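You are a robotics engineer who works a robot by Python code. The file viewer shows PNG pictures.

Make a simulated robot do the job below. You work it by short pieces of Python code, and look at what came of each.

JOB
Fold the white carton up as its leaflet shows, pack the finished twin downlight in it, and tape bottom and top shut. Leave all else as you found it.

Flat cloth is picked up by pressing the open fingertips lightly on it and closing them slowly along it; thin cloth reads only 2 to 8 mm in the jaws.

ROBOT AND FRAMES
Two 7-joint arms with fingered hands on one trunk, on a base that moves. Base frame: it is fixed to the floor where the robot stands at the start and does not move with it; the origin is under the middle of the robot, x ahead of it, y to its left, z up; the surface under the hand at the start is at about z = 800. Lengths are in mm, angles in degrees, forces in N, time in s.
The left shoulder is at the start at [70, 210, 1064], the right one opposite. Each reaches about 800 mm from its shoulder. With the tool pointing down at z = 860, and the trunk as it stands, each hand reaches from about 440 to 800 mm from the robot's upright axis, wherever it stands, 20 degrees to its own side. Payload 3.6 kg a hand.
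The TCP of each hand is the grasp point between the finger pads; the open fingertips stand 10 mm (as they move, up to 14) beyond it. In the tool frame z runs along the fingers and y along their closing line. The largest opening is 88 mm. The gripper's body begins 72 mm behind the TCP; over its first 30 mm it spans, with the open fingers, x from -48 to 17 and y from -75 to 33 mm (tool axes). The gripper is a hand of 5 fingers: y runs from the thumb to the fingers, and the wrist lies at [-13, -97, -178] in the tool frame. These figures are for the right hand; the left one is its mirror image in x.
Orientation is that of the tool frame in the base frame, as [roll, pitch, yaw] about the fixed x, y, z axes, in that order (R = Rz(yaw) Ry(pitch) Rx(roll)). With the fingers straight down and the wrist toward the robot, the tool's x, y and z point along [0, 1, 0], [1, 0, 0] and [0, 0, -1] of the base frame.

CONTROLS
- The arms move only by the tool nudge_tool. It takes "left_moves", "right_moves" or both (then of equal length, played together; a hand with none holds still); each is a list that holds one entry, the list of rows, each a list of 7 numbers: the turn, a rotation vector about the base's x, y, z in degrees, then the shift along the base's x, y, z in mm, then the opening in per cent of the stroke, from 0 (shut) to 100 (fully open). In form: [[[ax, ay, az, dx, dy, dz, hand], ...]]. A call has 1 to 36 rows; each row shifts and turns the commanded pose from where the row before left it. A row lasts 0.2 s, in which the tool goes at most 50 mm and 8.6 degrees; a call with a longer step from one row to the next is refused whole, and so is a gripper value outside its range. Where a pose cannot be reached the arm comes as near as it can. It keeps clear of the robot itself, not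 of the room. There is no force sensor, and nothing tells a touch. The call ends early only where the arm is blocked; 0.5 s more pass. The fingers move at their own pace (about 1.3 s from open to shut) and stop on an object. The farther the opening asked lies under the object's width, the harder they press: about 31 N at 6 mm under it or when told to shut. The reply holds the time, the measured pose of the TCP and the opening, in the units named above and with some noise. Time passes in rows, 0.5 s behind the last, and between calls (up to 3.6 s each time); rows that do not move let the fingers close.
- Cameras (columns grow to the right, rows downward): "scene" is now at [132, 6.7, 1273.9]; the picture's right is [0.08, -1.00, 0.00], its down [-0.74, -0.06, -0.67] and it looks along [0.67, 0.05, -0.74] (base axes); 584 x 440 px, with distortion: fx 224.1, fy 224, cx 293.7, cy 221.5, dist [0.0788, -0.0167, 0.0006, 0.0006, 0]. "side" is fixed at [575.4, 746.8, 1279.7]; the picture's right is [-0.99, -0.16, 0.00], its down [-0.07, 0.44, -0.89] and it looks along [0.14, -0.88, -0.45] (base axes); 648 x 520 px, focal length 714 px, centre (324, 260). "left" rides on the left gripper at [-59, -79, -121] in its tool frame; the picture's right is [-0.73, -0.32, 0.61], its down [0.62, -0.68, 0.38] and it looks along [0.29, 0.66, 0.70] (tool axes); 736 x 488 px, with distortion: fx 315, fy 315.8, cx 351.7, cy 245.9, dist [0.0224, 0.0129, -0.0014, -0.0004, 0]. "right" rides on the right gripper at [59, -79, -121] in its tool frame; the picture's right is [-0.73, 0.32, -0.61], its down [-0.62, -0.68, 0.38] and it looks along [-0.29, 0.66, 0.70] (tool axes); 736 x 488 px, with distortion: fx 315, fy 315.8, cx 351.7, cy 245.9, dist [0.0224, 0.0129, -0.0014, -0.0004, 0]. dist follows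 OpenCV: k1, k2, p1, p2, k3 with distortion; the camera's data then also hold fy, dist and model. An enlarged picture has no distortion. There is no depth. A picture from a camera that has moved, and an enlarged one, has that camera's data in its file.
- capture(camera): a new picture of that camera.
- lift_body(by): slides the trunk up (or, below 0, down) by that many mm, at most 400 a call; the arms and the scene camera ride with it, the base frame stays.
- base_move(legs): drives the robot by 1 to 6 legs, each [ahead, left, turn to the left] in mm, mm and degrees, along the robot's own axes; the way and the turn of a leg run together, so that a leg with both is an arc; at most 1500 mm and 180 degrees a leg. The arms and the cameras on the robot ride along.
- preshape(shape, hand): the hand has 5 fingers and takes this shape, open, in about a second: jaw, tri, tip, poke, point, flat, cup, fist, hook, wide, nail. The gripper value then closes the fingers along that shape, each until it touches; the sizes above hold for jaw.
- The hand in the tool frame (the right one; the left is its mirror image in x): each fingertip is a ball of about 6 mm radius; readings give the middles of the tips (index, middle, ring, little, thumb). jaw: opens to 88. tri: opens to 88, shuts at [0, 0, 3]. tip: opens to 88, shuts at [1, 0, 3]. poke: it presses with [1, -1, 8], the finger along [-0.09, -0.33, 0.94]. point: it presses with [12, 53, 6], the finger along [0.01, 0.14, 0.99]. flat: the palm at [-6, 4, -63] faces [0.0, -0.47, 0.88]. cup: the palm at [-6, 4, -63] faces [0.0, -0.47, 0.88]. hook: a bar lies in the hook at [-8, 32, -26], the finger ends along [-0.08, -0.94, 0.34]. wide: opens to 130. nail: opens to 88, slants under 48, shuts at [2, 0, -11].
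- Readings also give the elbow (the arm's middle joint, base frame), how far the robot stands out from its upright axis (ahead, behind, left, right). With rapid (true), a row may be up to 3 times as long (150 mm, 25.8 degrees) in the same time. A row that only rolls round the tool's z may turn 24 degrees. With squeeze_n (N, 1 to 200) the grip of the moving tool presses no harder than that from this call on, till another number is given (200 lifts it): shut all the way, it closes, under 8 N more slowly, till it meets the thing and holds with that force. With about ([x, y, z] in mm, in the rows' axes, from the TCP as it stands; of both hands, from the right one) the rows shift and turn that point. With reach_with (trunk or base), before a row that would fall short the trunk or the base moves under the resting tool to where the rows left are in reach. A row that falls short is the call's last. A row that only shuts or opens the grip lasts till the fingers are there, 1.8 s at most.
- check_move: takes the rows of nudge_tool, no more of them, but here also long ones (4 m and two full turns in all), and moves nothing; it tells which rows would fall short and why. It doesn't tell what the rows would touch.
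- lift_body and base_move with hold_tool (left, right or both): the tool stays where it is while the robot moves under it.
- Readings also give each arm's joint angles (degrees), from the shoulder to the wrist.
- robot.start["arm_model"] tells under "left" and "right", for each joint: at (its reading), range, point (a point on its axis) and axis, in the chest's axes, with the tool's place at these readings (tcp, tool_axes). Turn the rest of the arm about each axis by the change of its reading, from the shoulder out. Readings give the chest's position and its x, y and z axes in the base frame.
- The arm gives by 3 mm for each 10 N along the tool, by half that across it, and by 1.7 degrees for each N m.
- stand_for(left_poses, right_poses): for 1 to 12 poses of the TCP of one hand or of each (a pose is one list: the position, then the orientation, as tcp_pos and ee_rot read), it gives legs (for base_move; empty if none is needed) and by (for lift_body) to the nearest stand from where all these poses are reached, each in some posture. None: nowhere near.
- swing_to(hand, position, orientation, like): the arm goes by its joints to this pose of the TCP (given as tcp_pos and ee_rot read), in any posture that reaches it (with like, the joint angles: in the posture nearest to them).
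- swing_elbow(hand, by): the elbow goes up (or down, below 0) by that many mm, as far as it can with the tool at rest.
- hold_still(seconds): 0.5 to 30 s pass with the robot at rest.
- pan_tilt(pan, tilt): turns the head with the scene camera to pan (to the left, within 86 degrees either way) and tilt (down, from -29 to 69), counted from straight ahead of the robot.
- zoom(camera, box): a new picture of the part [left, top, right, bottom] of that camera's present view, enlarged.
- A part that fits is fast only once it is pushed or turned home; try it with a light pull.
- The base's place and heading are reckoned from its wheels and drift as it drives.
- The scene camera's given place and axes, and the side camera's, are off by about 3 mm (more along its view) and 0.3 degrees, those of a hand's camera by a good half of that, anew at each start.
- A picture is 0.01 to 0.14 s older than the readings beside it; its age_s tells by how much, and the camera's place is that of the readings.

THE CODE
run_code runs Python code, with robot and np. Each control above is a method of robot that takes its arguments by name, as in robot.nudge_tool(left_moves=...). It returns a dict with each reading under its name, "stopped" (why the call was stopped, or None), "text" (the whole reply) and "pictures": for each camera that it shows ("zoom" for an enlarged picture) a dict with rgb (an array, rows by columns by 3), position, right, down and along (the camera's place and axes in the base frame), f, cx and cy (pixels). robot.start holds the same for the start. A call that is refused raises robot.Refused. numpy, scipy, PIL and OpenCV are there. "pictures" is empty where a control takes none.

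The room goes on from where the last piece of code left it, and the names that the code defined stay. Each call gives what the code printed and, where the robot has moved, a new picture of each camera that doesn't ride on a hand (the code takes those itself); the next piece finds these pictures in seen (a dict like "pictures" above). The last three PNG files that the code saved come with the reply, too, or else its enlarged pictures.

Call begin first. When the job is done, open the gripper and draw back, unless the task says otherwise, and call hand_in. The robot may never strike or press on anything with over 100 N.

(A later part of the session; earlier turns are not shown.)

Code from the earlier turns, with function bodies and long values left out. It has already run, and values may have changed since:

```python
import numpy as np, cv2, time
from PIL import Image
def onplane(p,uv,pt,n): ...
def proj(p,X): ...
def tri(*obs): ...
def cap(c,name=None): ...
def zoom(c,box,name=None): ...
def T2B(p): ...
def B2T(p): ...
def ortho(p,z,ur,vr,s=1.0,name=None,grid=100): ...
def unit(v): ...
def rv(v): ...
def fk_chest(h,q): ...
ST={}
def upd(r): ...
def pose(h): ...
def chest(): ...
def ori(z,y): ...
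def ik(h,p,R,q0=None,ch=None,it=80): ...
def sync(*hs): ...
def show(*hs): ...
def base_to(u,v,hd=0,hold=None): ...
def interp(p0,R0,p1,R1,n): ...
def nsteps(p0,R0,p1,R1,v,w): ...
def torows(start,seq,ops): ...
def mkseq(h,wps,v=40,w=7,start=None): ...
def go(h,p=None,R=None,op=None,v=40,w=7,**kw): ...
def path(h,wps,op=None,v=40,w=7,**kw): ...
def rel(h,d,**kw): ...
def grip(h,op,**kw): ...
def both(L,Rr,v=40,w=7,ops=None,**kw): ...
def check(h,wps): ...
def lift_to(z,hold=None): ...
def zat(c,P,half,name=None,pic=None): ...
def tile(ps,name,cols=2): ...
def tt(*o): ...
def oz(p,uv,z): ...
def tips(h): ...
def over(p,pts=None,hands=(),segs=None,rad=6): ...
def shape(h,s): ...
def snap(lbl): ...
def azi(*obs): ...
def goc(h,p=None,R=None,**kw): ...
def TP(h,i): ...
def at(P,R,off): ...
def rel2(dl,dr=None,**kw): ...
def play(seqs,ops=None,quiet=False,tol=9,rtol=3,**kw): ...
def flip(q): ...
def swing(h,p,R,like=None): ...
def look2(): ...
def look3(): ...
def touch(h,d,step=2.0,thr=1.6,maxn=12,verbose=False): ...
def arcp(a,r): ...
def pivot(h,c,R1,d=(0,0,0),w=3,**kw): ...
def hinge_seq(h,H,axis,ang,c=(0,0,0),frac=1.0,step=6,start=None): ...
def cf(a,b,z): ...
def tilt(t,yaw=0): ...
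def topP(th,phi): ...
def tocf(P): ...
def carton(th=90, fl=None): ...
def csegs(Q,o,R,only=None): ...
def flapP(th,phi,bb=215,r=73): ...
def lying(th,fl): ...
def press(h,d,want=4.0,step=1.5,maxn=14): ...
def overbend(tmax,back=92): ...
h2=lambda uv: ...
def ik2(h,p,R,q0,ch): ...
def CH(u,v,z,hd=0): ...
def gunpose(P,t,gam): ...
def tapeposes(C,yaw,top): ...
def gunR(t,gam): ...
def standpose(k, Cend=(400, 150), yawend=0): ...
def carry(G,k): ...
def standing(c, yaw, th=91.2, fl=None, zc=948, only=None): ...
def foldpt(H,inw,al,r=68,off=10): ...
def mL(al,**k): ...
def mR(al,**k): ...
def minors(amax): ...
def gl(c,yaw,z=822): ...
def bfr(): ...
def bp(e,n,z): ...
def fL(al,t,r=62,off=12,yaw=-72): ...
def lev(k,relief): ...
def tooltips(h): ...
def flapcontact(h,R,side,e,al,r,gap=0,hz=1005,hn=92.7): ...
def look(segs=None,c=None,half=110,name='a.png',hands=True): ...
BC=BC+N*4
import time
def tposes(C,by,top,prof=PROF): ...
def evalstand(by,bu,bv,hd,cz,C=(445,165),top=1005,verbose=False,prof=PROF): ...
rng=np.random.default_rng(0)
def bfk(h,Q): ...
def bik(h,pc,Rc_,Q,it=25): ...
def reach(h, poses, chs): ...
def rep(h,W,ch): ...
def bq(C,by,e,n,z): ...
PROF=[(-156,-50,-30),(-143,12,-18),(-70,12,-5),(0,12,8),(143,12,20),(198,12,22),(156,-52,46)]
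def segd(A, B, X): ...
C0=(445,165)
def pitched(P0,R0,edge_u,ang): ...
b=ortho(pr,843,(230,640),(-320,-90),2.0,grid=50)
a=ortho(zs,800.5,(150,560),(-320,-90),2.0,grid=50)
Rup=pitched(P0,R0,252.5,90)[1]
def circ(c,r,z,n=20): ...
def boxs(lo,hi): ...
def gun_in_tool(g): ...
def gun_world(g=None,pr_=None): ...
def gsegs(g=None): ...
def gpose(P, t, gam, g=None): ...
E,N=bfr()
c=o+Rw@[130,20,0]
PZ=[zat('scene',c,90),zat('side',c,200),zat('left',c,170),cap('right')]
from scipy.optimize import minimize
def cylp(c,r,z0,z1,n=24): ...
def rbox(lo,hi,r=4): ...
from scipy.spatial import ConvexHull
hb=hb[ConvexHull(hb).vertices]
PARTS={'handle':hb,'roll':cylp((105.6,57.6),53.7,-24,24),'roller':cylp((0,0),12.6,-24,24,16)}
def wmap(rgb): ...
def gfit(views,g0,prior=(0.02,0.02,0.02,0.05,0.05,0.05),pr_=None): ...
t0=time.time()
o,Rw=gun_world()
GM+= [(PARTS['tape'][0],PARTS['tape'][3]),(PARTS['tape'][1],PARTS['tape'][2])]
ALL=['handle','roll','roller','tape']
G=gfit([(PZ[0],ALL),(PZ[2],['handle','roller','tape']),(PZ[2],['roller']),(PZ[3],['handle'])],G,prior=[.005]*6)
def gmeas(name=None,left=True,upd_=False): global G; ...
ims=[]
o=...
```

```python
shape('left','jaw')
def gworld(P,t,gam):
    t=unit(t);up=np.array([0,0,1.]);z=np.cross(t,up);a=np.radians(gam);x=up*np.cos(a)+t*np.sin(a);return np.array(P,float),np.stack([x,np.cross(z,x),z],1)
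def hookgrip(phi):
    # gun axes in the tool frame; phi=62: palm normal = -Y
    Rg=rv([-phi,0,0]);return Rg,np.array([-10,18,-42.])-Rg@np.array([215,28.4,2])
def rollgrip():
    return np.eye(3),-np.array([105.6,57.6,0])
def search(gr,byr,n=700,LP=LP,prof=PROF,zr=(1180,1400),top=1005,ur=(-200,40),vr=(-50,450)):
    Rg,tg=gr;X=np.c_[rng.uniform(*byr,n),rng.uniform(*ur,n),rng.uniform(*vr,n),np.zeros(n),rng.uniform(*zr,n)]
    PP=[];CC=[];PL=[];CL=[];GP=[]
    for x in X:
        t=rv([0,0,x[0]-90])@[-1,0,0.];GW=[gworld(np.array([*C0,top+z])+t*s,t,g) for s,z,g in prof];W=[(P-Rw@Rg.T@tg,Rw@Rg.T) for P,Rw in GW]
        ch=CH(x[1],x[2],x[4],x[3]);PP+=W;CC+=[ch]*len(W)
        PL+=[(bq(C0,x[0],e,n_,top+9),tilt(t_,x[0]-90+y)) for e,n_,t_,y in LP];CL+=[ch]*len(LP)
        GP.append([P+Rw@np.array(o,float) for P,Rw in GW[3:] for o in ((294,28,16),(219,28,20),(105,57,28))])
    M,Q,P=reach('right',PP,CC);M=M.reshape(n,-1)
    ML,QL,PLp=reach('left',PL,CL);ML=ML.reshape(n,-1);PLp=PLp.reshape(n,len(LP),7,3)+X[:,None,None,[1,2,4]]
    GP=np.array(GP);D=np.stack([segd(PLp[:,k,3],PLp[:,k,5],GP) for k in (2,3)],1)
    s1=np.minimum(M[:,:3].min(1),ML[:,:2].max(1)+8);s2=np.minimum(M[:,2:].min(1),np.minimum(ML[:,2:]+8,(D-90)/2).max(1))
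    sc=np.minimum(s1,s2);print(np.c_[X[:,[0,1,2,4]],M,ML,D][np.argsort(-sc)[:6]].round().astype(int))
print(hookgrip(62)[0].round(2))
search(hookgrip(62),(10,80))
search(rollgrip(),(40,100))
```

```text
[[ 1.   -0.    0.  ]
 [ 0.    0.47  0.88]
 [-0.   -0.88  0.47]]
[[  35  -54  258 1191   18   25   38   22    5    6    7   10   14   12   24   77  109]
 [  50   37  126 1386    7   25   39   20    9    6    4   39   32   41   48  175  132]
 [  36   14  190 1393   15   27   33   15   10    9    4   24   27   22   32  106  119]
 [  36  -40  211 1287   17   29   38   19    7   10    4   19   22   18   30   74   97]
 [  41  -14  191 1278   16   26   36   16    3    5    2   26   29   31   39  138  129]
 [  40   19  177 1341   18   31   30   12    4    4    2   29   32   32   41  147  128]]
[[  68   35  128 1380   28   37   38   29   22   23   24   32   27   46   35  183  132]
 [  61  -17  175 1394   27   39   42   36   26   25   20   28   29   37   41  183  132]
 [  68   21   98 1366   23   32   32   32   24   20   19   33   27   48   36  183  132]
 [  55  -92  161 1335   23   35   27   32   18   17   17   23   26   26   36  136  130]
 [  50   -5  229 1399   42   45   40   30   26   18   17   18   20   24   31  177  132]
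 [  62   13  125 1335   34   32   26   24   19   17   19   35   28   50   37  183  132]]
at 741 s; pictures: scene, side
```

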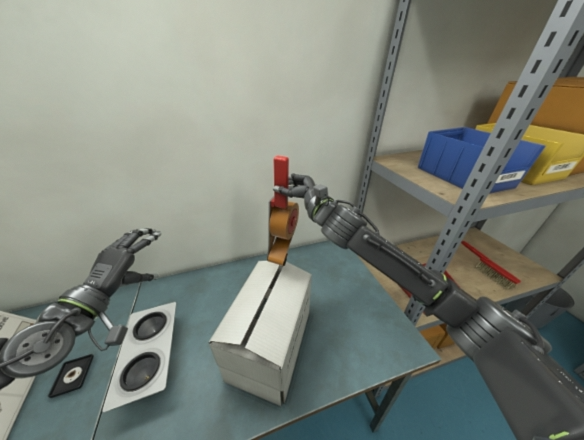

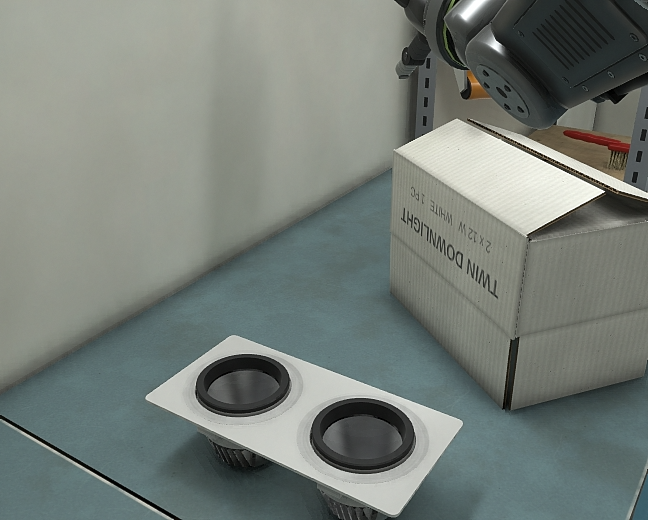

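```python
shape('left','wide');print(ST['left_opening'],np.array(ST['left_fingertips']).round().tolist())
grip('left',82,quiet=True);print(ST['left_opening'],np.array(ST['left_fingertips']).round().tolist())
Rl=np.stack([[1,0,0],[0,-np.cos(np.radians(50)),np.sin(np.radians(50))],[0,-np.sin(np.radians(50)),-np.cos(np.radians(50))]],1)
Rl=rv([0,25,0]).T@Rl if False else Rl
r=check('left',[((470,330,1250),Rl)])
if 'every row is in reach' in r['text']: go('left',(470,330,1250),Rl,v=20,w=5)
p,R=pose('left');z=zat('scene',p+R@[0,0,-35],70)
def toolgrid(h,x=0):
    p,R=pose(h);S=[]
    for y in range(-80,81,20): S.append((p+R@[x,y,-100],p+R@[x,y,20]))
    for zz in range(-100,21,20): S.append((p+R@[x,-80,zz],p+R@[x,80,zz]))
    return S
Image.fromarray(over(z,segs=toolgrid('left',-5),hands=('left',))).resize((1168,886)).save('a.png')
```

```text
128.0 [[-6.0, 68.0, -10.0], [9.0, 69.0, -11.0], [24.0, 70.0, -12.0], [38.0, 63.0, -30.0], [0.0, -70.0, -11.0]]
104.8 [[-5.0, 58.0, -3.0], [9.0, 60.0, -2.0], [22.0, 60.0, -5.0], [36.0, 56.0, -22.0], [-1.0, -57.0, -2.0]]
left every row is in reach
left fingertips at the last pose, as now bent (base frame): [[544.0, 78.0, 1297.0], [556.0, 71.0, 1297.0], [570.0, 67.0, 1299.0], [588.0, 75.0, 1307.0], [579.0, 143.0, 1209.0]]
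left: p=[ 470.18  328.94 1251.6 ] z=[  0. -77. -64.] y=[  0. -64.  77.] op=105.7 elb=[ 221.  638. 1207.] q=[ 49.  47. -34.  88. -42.  64. 113.] dp=[ 0.18 -1.06  1.6 ] dr=[-0.2  0.1  0.1]
  chest [ -77.68  249.92 1332.  ] t 747.9
at 748 s; pictures: scene, side, a.png
```

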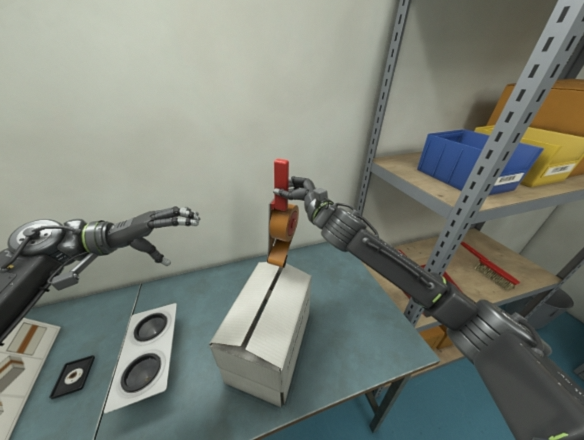

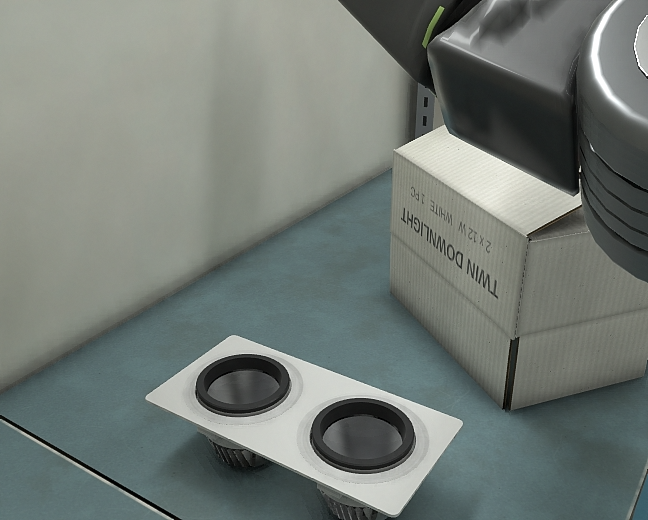

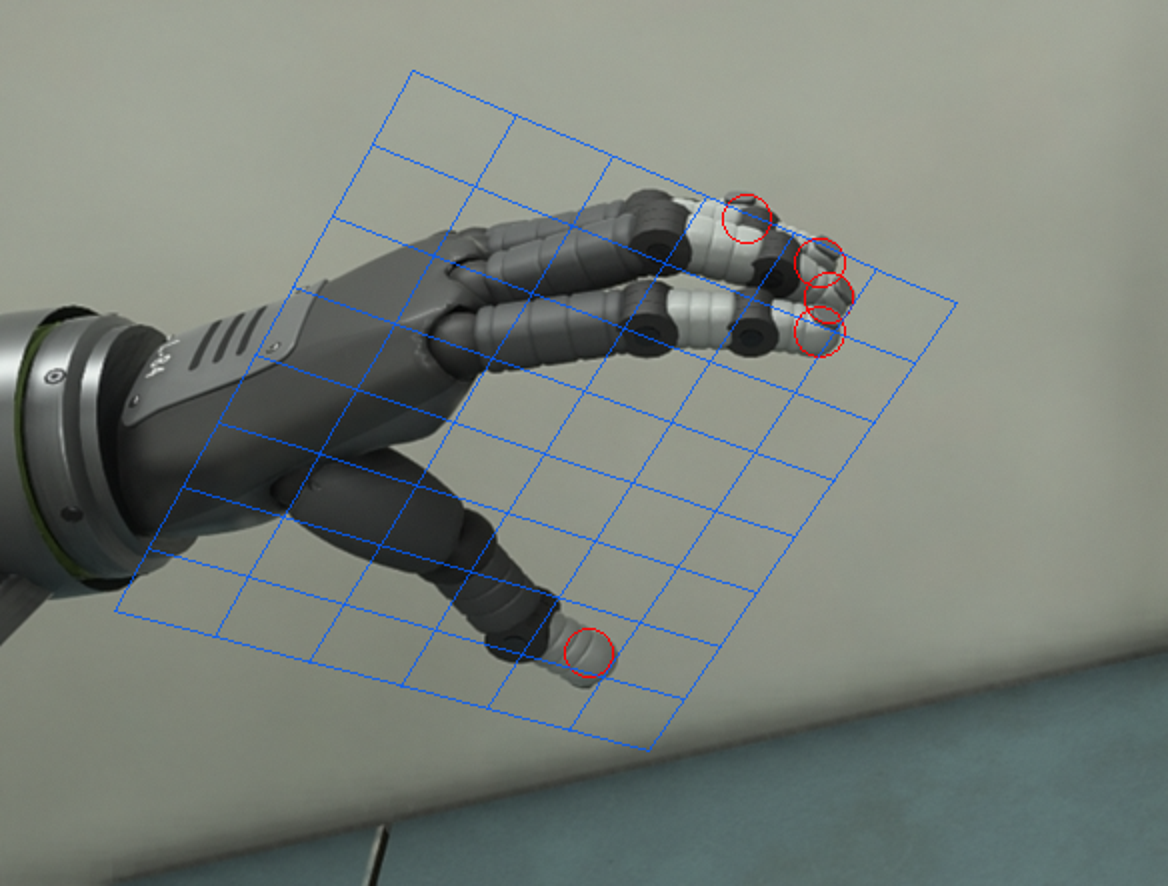

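```python
shape('left','jaw');grip('left',8,quiet=True)
fh=np.array([0,0.883,0.469]);nh=np.array([0,-0.469,0.883])
RH=np.stack([[-1,0,0.],nh,fh],1);HC=np.array([-14,18,-42.]);HP=np.array([240,28.4,2.])
def hook2(): return RH,HC-RH@HP
search(hook2(),(35,90),n=900)
def lying(edge_pt,yaw,Xe=150):
    X=rv([0,0,yaw])@[1,0,0.];Z=np.array([0,0,-1.]);Rw=np.stack([X,np.cross(Z,X),Z],1)
    return np.array([edge_pt[0],edge_pt[1],829.])-Rw@[Xe,28.4,0],Rw
def hand_for(o,Rw,gr): 
    R=Rw@gr[0].T;return o-R@gr[1],R
for ch in (CH(-80,249,1335,-7),CH(-100,120,1350,-7),CH(-150,100,1300,0)):
    rep('right',[hand_for(*lying((252,-150),y),hook2()) for y in (135,150,165,180)],ch)
```

```text
[[  48  -93  220 1341   21   46   39   20    7    5    8   12   16    9   24   89  124]
 [  57  -56  212 1389    7   43   39   18    5    7   18   18   20   24   31  177  132]
 [  39   -4  266 1386   61   40   17    4    7    4    7   10   13   11   22  130  128]
 [  60  -51  133 1368   15   34   39   22   10    2    6   32   34   37   44  176  132]
 [  65  -20   90 1396   12   28   33   23    8    2    5   41   40   46   52  180  132]
 [  42  -86  307 1318   29   58   34   14    1    2   17   -4    1  -50   10   44  112]]
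[230. -64. 823.] 41 [  -8.   61.  -40.  102. -123.   33.  -26.] wr [ 143. -134.  992.] el [ -71. -226. 1170.]
[209. -73. 823.] 45 [ -8.  64. -40.  99.  74. -35. 126.] wr [ 142. -163.  992.] el [ -69. -234. 1182.]
[190. -86. 823.] 50 [ 24.  72. -80.  94.  98. -29. 100.] wr [ 149. -191.  992.] el [ -18. -255. 1223.]
[ 176. -104.  823.] 47 [  42.   71. -100.   89.  112.  -33.   76.] wr [ 163. -216.  992.] el [   7. -257. 1236.]
[230. -64. 823.] 27 [  52.   48. -120.  104.   10.  -30. -126.] wr [ 143. -134.  992.] el [  82. -328. 1203.]
[209. -73. 823.] 28 [  -6.   44.  -40.  104. -136.   48.  -34.] wr [ 142. -163.  992.] el [ -86. -297. 1117.]
[190. -86. 823.] 43 [  24.   58.  -80.  101. -120.   33.  -39.] wr [ 149. -191.  992.] el [  -9. -350. 1180.]
[ 176. -104.  823.] 46 [  41.   59. -100.   98.   79.  -30.  117.] wr [ 163. -216.  992.] el [  26. -358. 1208.]
[230. -64. 823.] 30 [  44.   57. -100.  112.   25.  -38. -142.] wr [ 143. -134.  992.] el [  46. -353. 1161.]
[209. -73. 823.] 29 [  -3.   51.  -40.  111. -135.   51.  -21.] wr [ 142. -163.  992.] el [ -69. -338. 1093.]
[190. -86. 823.] 35 [  13.   62.  -60.  109. -120.   42.  -36.] wr [ 149. -191.  992.] el [ -31. -369. 1140.]
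[ 176. -104.  823.] 38 [ 30.  66. -80. 106.  76. -39. 123.] wr [ 163. -216.  992.] el [  -1. -379. 1172.]
at 752 s; pictures: scene, side
```

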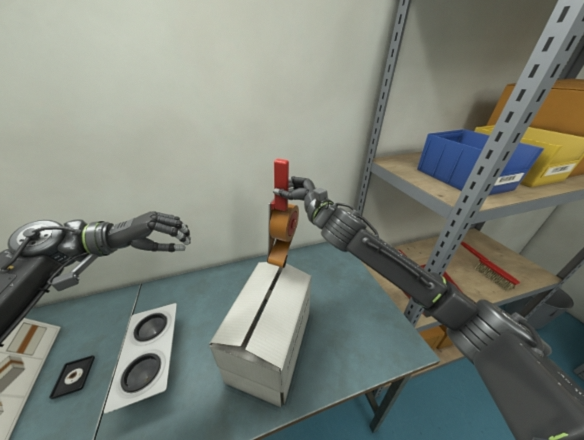

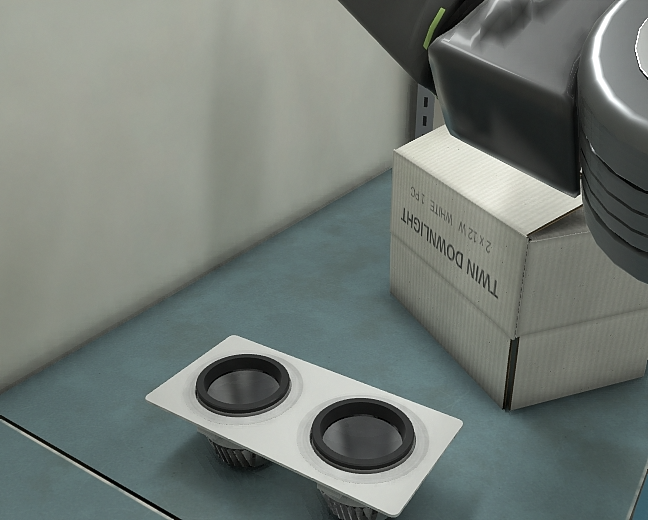

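```python
go('left',(470,400,1230),tilt(35,-45),v=20,w=5,quiet=True)
G=np.array([2,4,10,-3.5,-0.5,2.5])
oL,RLy=lying((252.5,-182),5,47)
def edgepose(a,d=(0,0,0),g=None):
    o,Rw=pitched(oL,RLy,252.5,a);p,R=hand_for(o,Rw,gun_in_tool(G if g is None else g));return p+np.array(d,float),R
W=[(np.array([500,-90,1280.]),rv([0,0,25])@Rup),(np.array([420,-130,1190.]),Rup),edgepose(72,(20,0,130)),edgepose(68,(-8,0,80)),edgepose(68,(-8,0,4))]
r=check('right',W+[edgepose(a) for a in range(65,-1,-5)])
if 'every row is in reach' in r['text']: path('right',W,v=14,w=3)
upd(robot.pan_tilt(pan=-25,tilt=52))
o,Rw=gun_world();zs=zat('scene',o+Rw@[110,20,0],70);pr=cap('right');tile([over(zs,segs=gsegs()),over(pr,segs=gsegs())],'a.png',2)
```

```text
right every row is in reach
right fingertips at the last pose, as now bent (base frame): [[325.0, -339.0, 823.0], [311.0, -335.0, 824.0], [299.0, -330.0, 828.0], [288.0, -328.0, 839.0], [325.0, -310.0, 824.0]]
right: p=[ 290.63 -165.62  977.  ] z=[ 90.  -5. -43.] y=[  7. -96.  25.] op=10.3 elb=[-159. -130. 1100.] q=[-29.  36.  -9. 116. -58. -53. 157.] dp=[3.52 0.86 0.97] dr=[-0.12 -0.15 -0.  ]
  chest [ -81.01  248.31 1331.6 ] t 767.3
at 769 s; pictures: scene, side, a.png
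```

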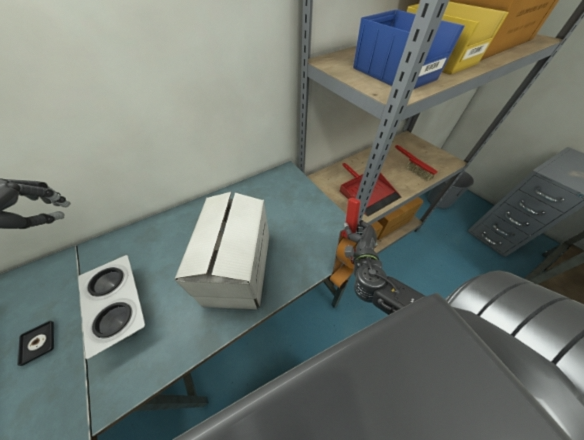

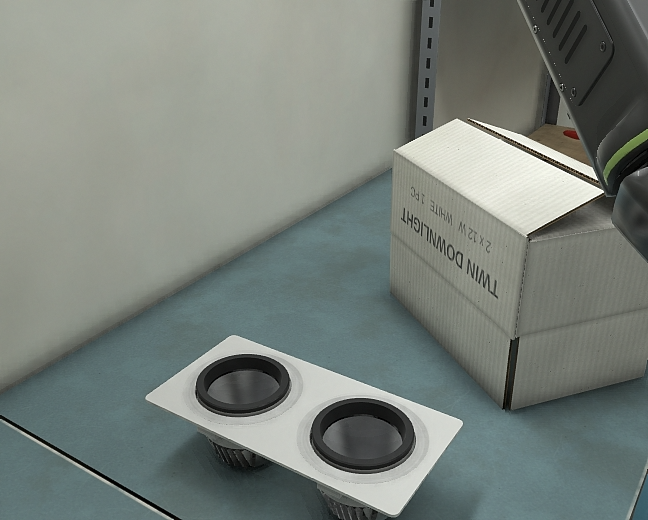

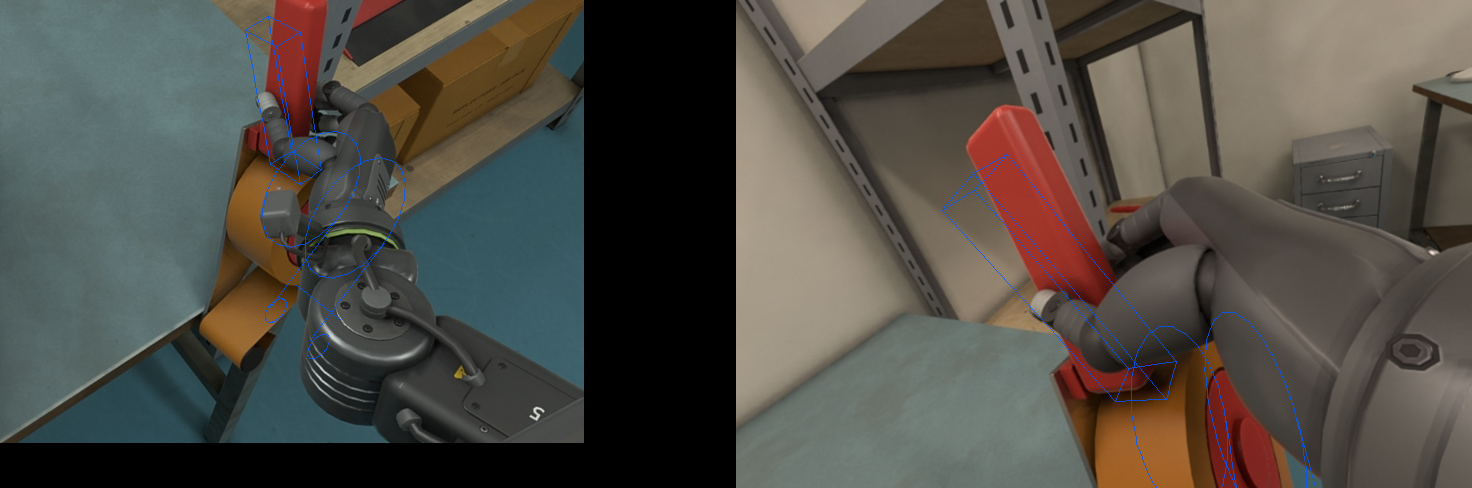

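```python
print(tooltips('right'))
g=gfit([(zs,ALL),(pr,['handle'])],[0,14,16,12,2,0],prior=[.002]*6);g=gfit([(zs,ALL),(pr,['handle'])],g,prior=[.002]*6);print(g)
o,Rw=gun_world(g);print(o,Rw)
z2=zat('scene',o,28);tile([over(zs,segs=gsegs(g)),over(pr,segs=gsegs(g)),z2,zat('left',o,60)],'a.png',2)
```

```text
[[  3.1  14.7   4.5]
 [ -9.7  10.1   2.9]
 [-22.8   4.7  -0.3]
 [-35.5   5.5 -11.1]
 [ 15.   -8.9  -0.2]]
[32.83 16.54 26.29 -4.   13.35 19.56]
[ 228.55 -106.34  775.73] [[ 0.28  0.43  0.86]
 [-0.24 -0.83  0.5 ]
 [ 0.93 -0.35 -0.13]]
at 769 s; pictures: a.png
```

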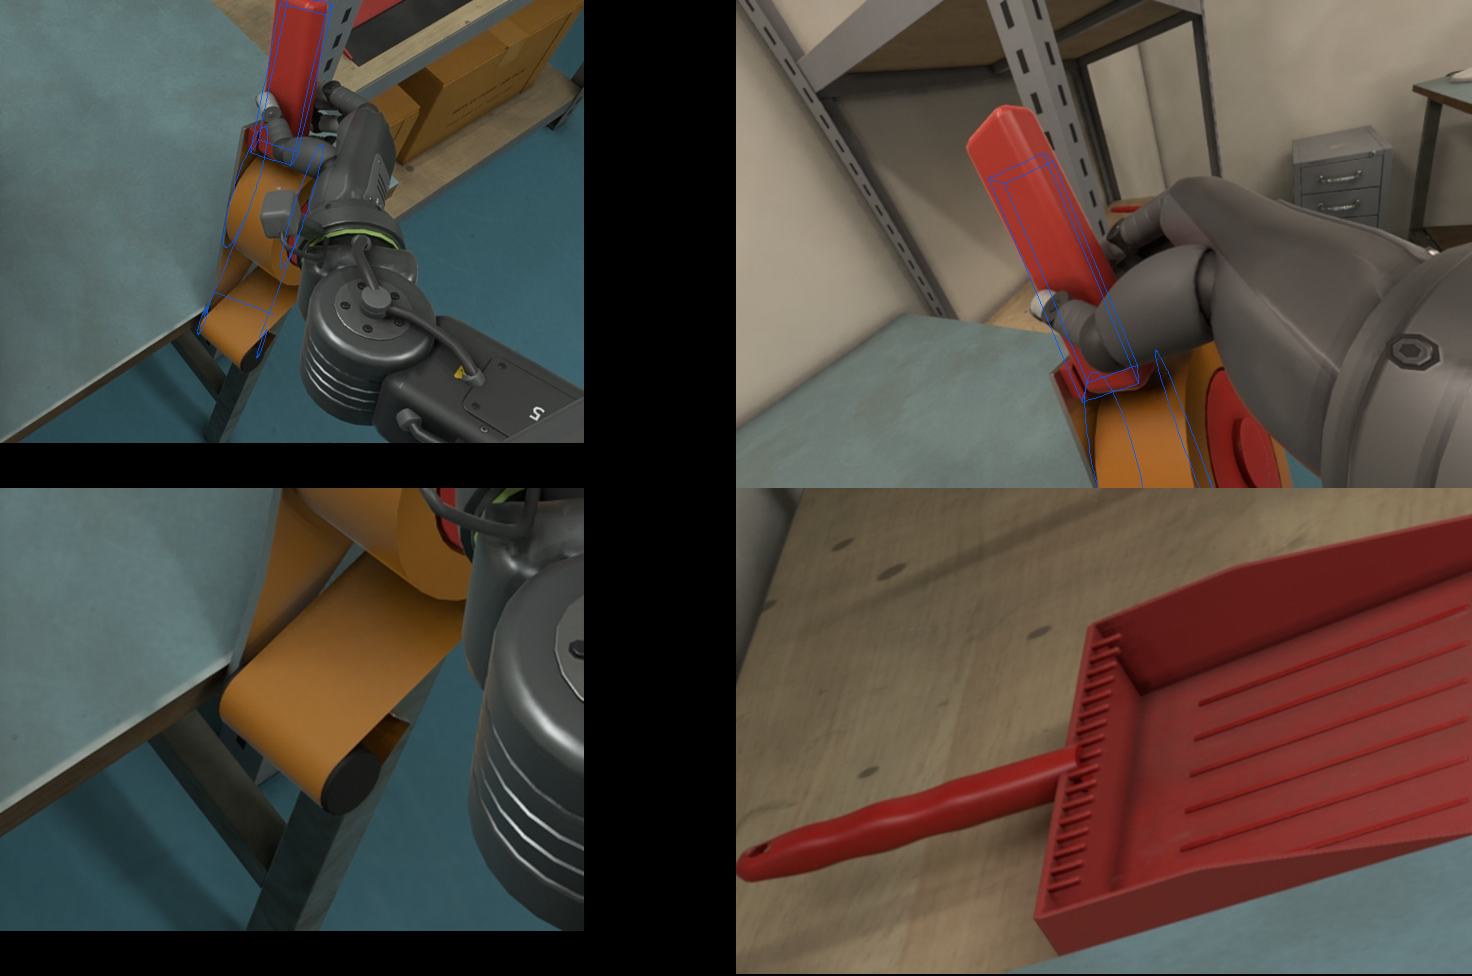

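```python
from scipy.optimize import least_squares
def kfit(obs,g0,pw=(.1,.05,.05,.1,.2,.2)):
    pr_=pose('right');g0=np.array(g0,float)
    def res(g):
        o,R=gun_world(g,pr_);r=[]
        for p,X,uv in obs:
            Xw=T2B(o+R@np.array(X,float));d=(Xw-p['position'])@p['along'];r+=list((proj(p,Xw)[0]-uv)*d/p['f'])
        return np.r_[r,(g-g0)*pw]
    s=least_squares(res,g0);print('rms',np.sqrt(np.mean(s.fun**2)));return s.x
g=kfit([(z2,(0,0,-26),(350,295)),(pr,(294,28.4,2),(1001-736,122)),(pr,(105.6,57.6,-32),(1252-736,452)),(zs,(294,28.4,2),(302,3)),(pr,(166,28.4,2),(1115-736,380))],[0,10,22,8,2,0]);print(g)
g=gfit([(zs,ALL),(pr,['handle','roll']),(z2,['roller','tape'])],g,prior=[.1,.05,.05,.05,.05,.05]);print(g)
o,Rw=gun_world(g);print(o,Rw)
tile([over(zs,segs=gsegs(g)),over(pr,segs=gsegs(g)),over(z2,segs=gsegs(g))],'a.png',2)
```

```text
rms 0.9186929569659005
[ 7.08  8.64 26.89 14.11  3.09 -4.57]
[ 8.21  9.66 27.4   8.56  7.4   3.34]
[227.22 -95.81 789.16] [[ 0.29  0.03  0.96]
 [-0.22 -0.97  0.1 ]
 [ 0.93 -0.24 -0.28]]
at 769 s; pictures: a.png
```

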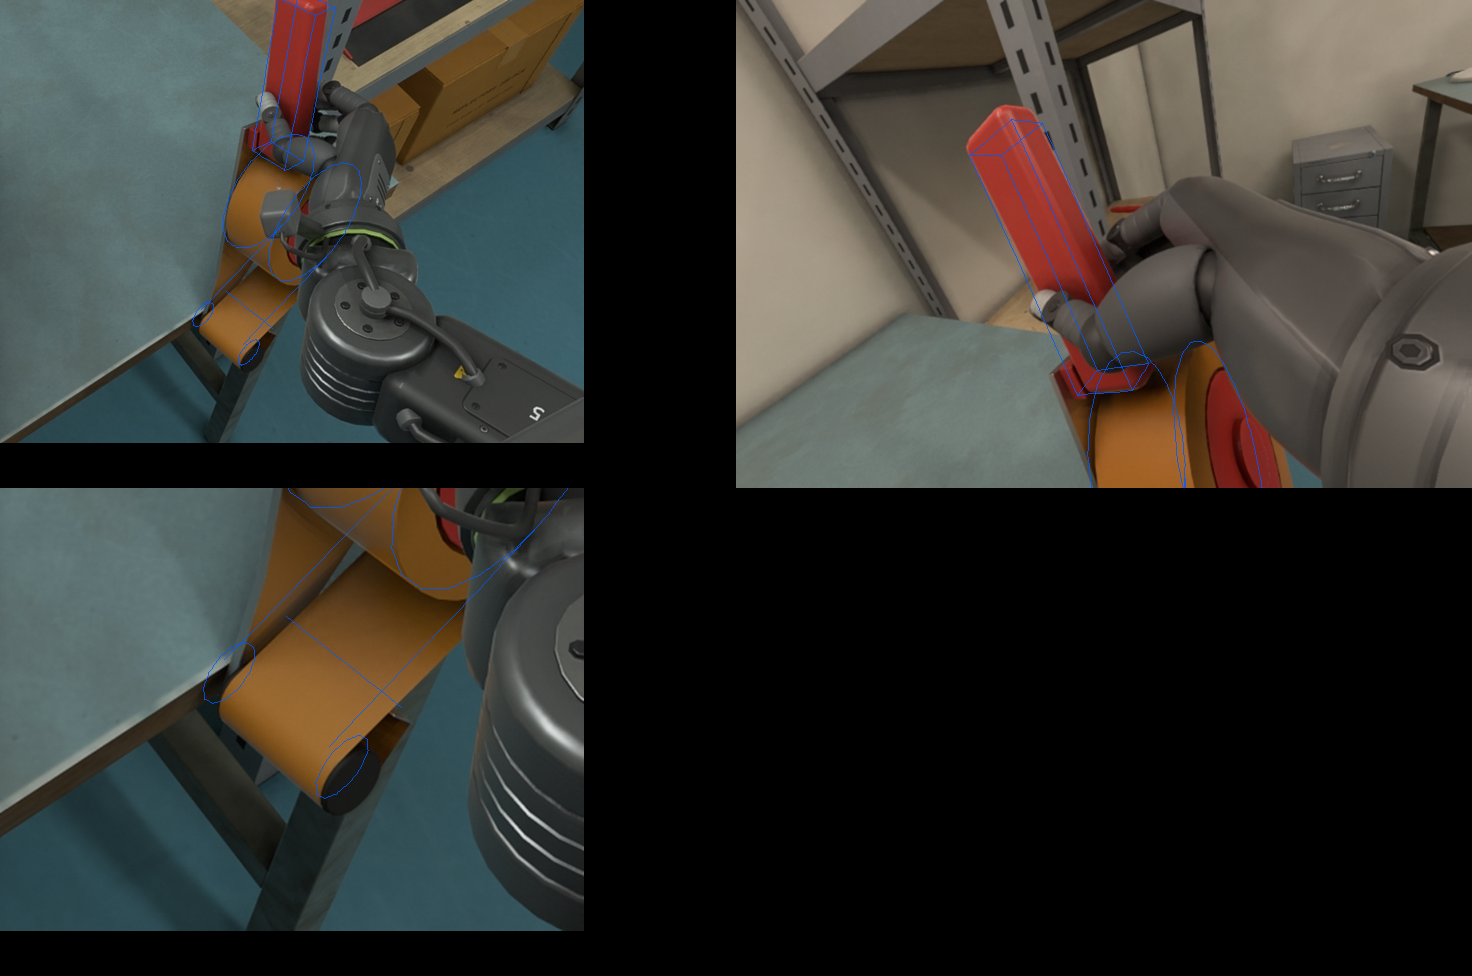

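```python
gk=np.array([7.08,8.64,26.89,14.11,3.09,-4.57]);o,Rw=gun_world(gk);tipw=o+Rw@[-2,0,28];print(tipw,np.degrees(np.arcsin(Rw[2,0])))
G=np.array([4,6,12,11,0,-2.])
tip0=np.array([tipw[0],tipw[1],800.5])
def tippose(a,g=None,yaw=6):
    Rw=rv([0,-a,0])@lying((0,0),yaw)[1];return hand_for(tip0-Rw@[-2,0,28.5],Rw,gun_in_tool(G if g is None else g))
print(tippose(70)[0],tippose(0)[0])
r=check('right',[tippose(a) for a in range(70,-1,-5)])
if 'every row is in reach' in r['text']:
    path('right',[tippose(70),tippose(62),tippose(55)],v=6,w=1.5)
print(tooltips('right'))
o,Rw=gun_world();zs=zat('scene',o+Rw@[110,20,0],70);pr=cap('right');tile([over(zs,segs=gsegs()),over(pr,segs=gsegs())],'a.png',2)
```

```text
[246.   -89.24 786.23] 68.37941625950292
[ 298.15  -97.91 1007.31] [458.18 -97.91 822.24]
right every row is in reach
right fingertips at the last pose, as now bent (base frame): [[381.0, -293.0, 819.0], [370.0, -287.0, 821.0], [357.0, -280.0, 825.0], [345.0, -279.0, 838.0], [396.0, -271.0, 820.0]]
right: p=[354.51 -96.01 987.6 ] z=[ 76.  -9. -64.] y=[ 13. -95.  29.] op=10.1 elb=[ -82.  -83. 1049.] q=[-11.  25. -19. 118. -46. -68. 122.] dp=[4.62 1.89 0.83] dr=[ 0.06 -0.03  0.09]
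  chest [ -80.46  248.56 1333.7 ] t 773.8
[[  3.   16.6   3.9]
 [-11.4  10.    2.9]
 [-22.8   4.7  -0.3]
 [-35.5   5.5 -11.1]
 [ 13.4  -8.4  -0.1]]
at 774 s; pictures: scene, side, a.png
```

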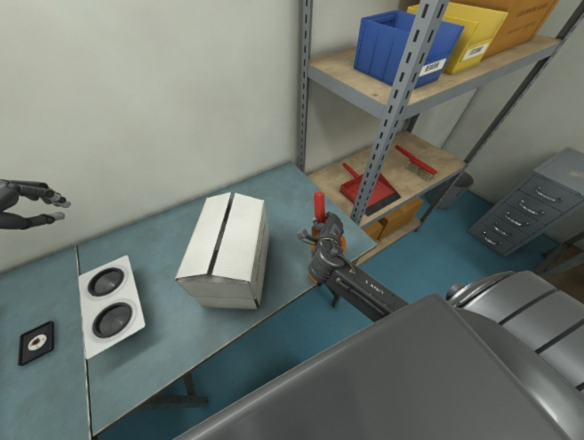

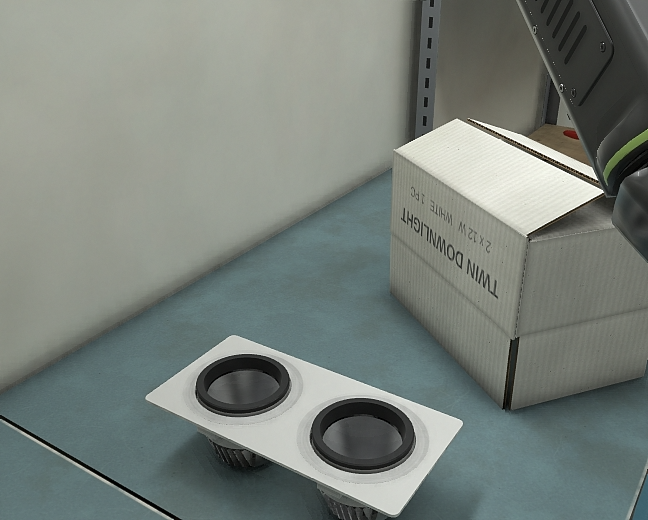

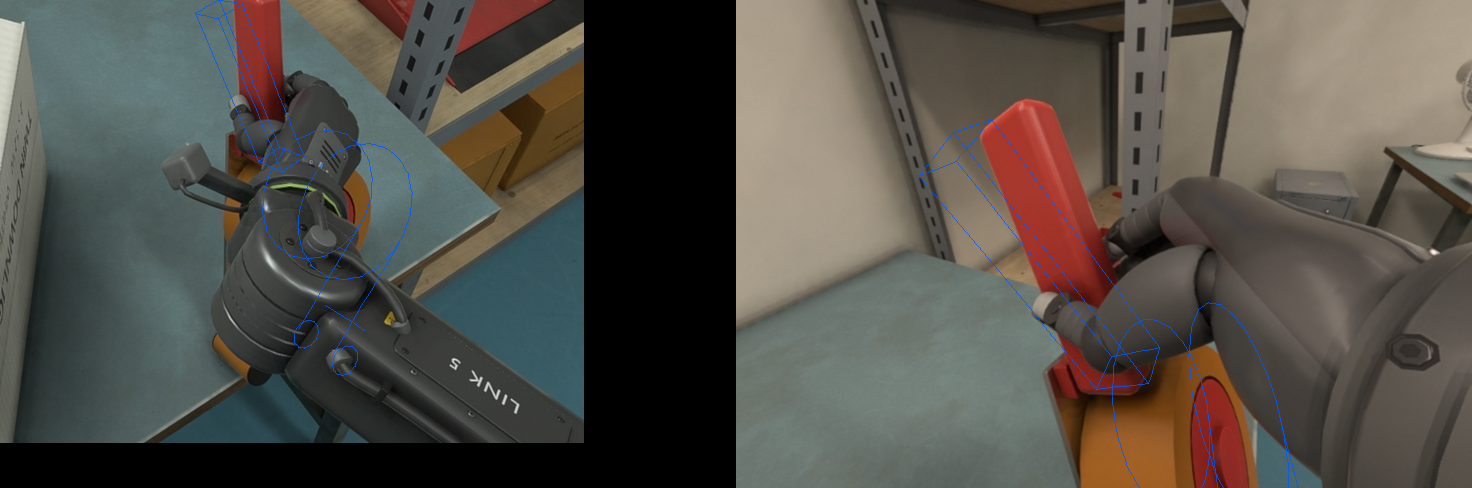

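```python
g=kfit([(zs,(0,0,-26),(259,373)),(pr,(294,28.4,2),(1019-736,118)),(pr,(105.6,57.6,-32),(1228-736,458)),(zs,(294,28.4,2),(257,0)),(pr,(166,28.4,2),(1110-736,378))],gk);print(g)
o,Rw=gun_world(g);print(o,Rw,o+Rw@[-2,0,28.5]);gk=g
tile([over(zs,segs=gsegs(g)),over(pr,segs=gsegs(g))],'a.png',2)
```

```text
rms 1.0972355831128402
[ 6.06 15.68 28.37 12.04  3.78 -6.36]
[261.6  -28.27 814.12] [[ 0.42 -0.04  0.91]
 [-0.18 -0.98  0.03]
 [ 0.89 -0.18 -0.42]] [286.59 -26.92 800.34]
at 774 s; pictures: a.png
```

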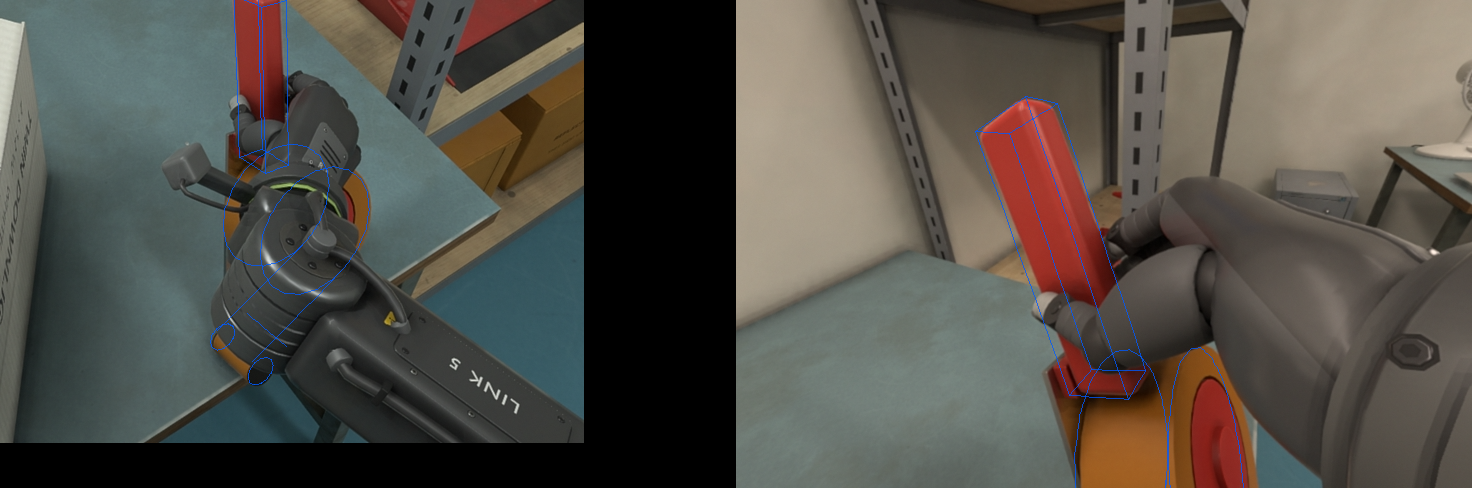

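```python
nose=np.array([-10,0,27.]);n0=o+Rw@nose;print(n0)
Rend=lying((0,0),-8)[1];n1=np.array([n0[0],n0[1]-15,802.]);g1=np.array([3,12,28,12,3.8,-5.5])
W=[]
for k,(n_,R_) in enumerate(interp(n0,Rw,n1,Rend,26)):
    f=(k+1)/26;W.append(hand_for(n_-R_@nose,R_,gun_in_tool(gk*(1-f)+g1*f)))
print(W[-1][0],W[-1][1])
r=check('right',W[::2]+[W[-1]])
if 'every row is in reach' in r['text']:
    play({'right':W[:13]});G=(gk+g1)/2
o,Rw=gun_world();zs=zat('scene',o+Rw@[110,20,0],70);pr=cap('right');tile([over(zs,segs=gsegs()),over(pr,segs=gsegs())],'a.png',2)
```

```text
[281.87 -25.53 793.85]
[ 491.28 -101.39  820.17] [[ 0.92  0.34 -0.2 ]
 [ 0.34 -0.94 -0.07]
 [-0.21 -0.   -0.98]]
right right hand would fall short: row 13, 14 (row 13: the arm is stretched; short by 7.0 mm and 2.0 degrees; the last pose is in reach with the trunk moved by -150.0 mm; with reach_with the robot looks for a place from which the rows are in reach)
right fingertips at the last pose, as now bent (base frame): [[410.0, -310.0, 815.0], [396.0, -303.0, 820.0], [386.0, -297.0, 825.0], [375.0, -298.0, 839.0], [423.0, -286.0, 817.0]]
at 774 s; pictures: scene, side, a.png
```

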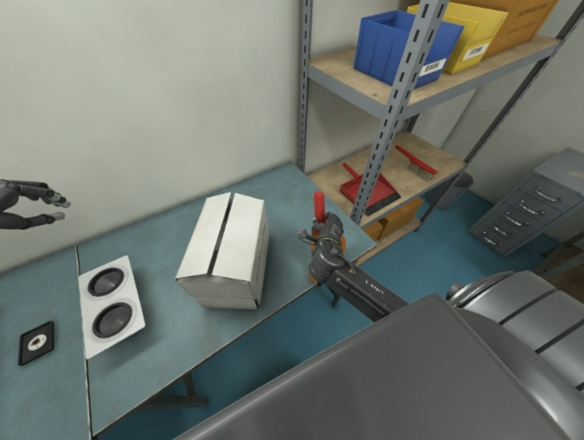

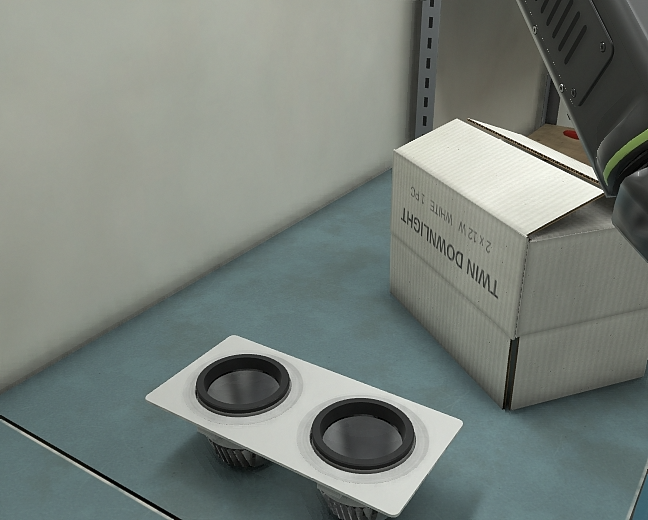

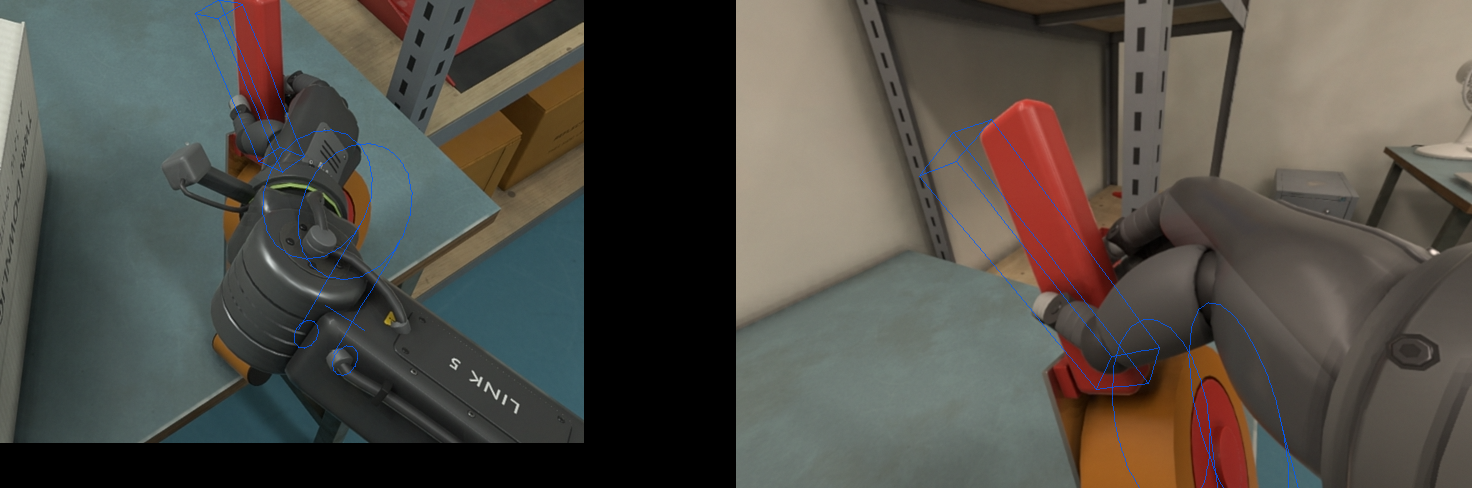

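```python
o,Rw=gun_world(gk);W=[];seq=interp(n0,Rw,np.array([n0[0],n0[1],802.]),Rend,26)
for k,(n_,R_) in enumerate(seq):
    f=(k+1)/26;s=np.clip((k-5)/14,0,1);W.append(hand_for(n_+s*np.array([-35,-105,0])-R_@nose,R_,gun_in_tool(gk*(1-f)+g1*f)))
print([ (w[0]+w[1]@[-13,-97,-178]).round() for w in W[::5]])
r=check('right',W[::2]+[W[-1]])
if 'every row is in reach' in r['text']:
    play({'right':W[:14]});G=(gk+g1)/2
o,Rw=gun_world();zs=zat('scene',o+Rw@[110,20,0],70);pr=cap('right');tile([over(zs,segs=gsegs()),over(pr,segs=gsegs())],'a.png',2)
```

```text
[array([ 209.,    8., 1068.]), array([ 268.,    9., 1078.]), array([ 315.,  -28., 1075.]), array([ 359.,  -64., 1060.]), array([ 401.,  -93., 1034.]), array([446., -92., 997.])]
right every row is in reach
right fingertips at the last pose, as now bent (base frame): [[342.0, -378.0, 815.0], [328.0, -371.0, 820.0], [317.0, -365.0, 825.0], [307.0, -365.0, 839.0], [354.0, -354.0, 817.0]]
right: p=[ 435.15 -149.57  917.6 ] z=[ 29.  -7. -95.] y=[ 29. -94.  16.] op=10.0 elb=[  53.  -43. 1047.] q=[ 14.  13.  -9.  88. -26. -74.  80.] dp=[1.26 0.31 0.6 ] dr=[ 0.21  0.12 -0.2 ]
  chest [ -78.47  249.02 1332.6 ] t 777.1
at 777 s; pictures: scene, side, a.png
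```

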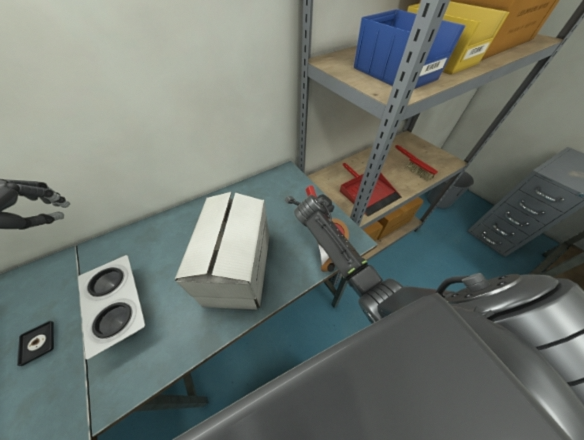

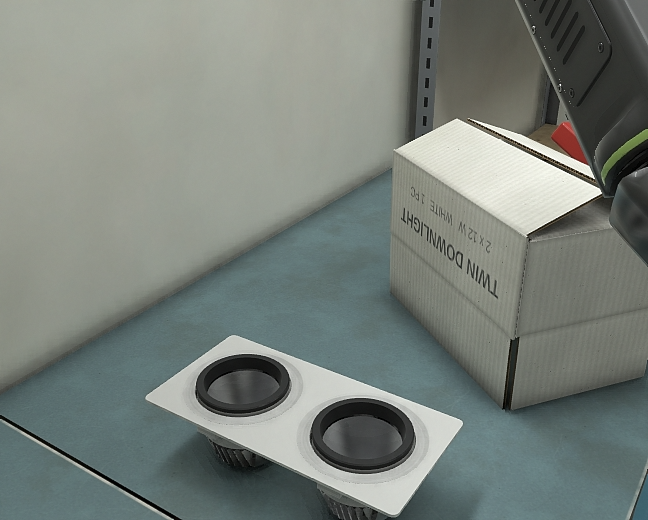

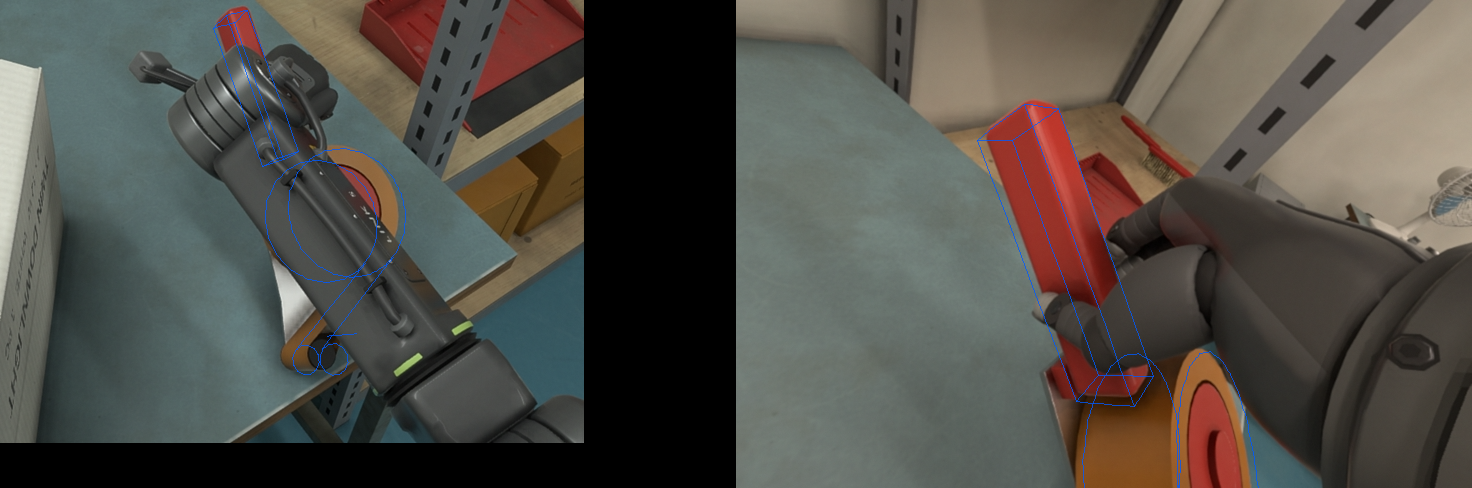

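```python
play({'right':W[14:]})
grip('right',65,quiet=True)
rel('right',(0,0,90),v=12)
zs=zat('scene',(370,-180,830),90);pr=cap('right')
a=ortho(zs,843,(180,600),(-320,-60),2.0,grid=50);b=ortho(pr,843,(180,600),(-320,-60),2.0,grid=50);c=ortho(zs,855,(180,600),(-320,-60),2.0,grid=50)
tile([a,b,c],'a.png',3)
```

```text
STOP/NOTE: None [] {'right hand out of reach, approached as far as the arm can': 'row 12 (row 12: the arm is stretched; short by 4.0 mm and 1.0 degrees)'}
right: p=[ 459.82 -190.55  823.8 ] z=[-19.  -8. -98.] y=[ 34. -94.   1.] op=10.0 elb=[ 208.  -32. 1159.] q=[ 50.   8. -18.  13. -24. -59.  78.] dp=[3.55 0.83 3.63] dr=[-0.37 -0.72  0.02]
  chest [ -78.68  250.46 1333.6 ] t 780.2
Traceback (most recent call last):
  File "code134", line 1, in <module>
    play({'right':W[14:]})
    ~~~~^^^^^^^^^^^^^^^^^^
  File "code25", line 17, in play
    sync(*seqs);raise RuntimeError('stopped or off course')
                ^^^^^^^^^^^^^^^^^^^^^^^^^^^^^^^^^^^^^^^^^^^
RuntimeError: stopped or off course
at 780 s; pictures: scene, side
```

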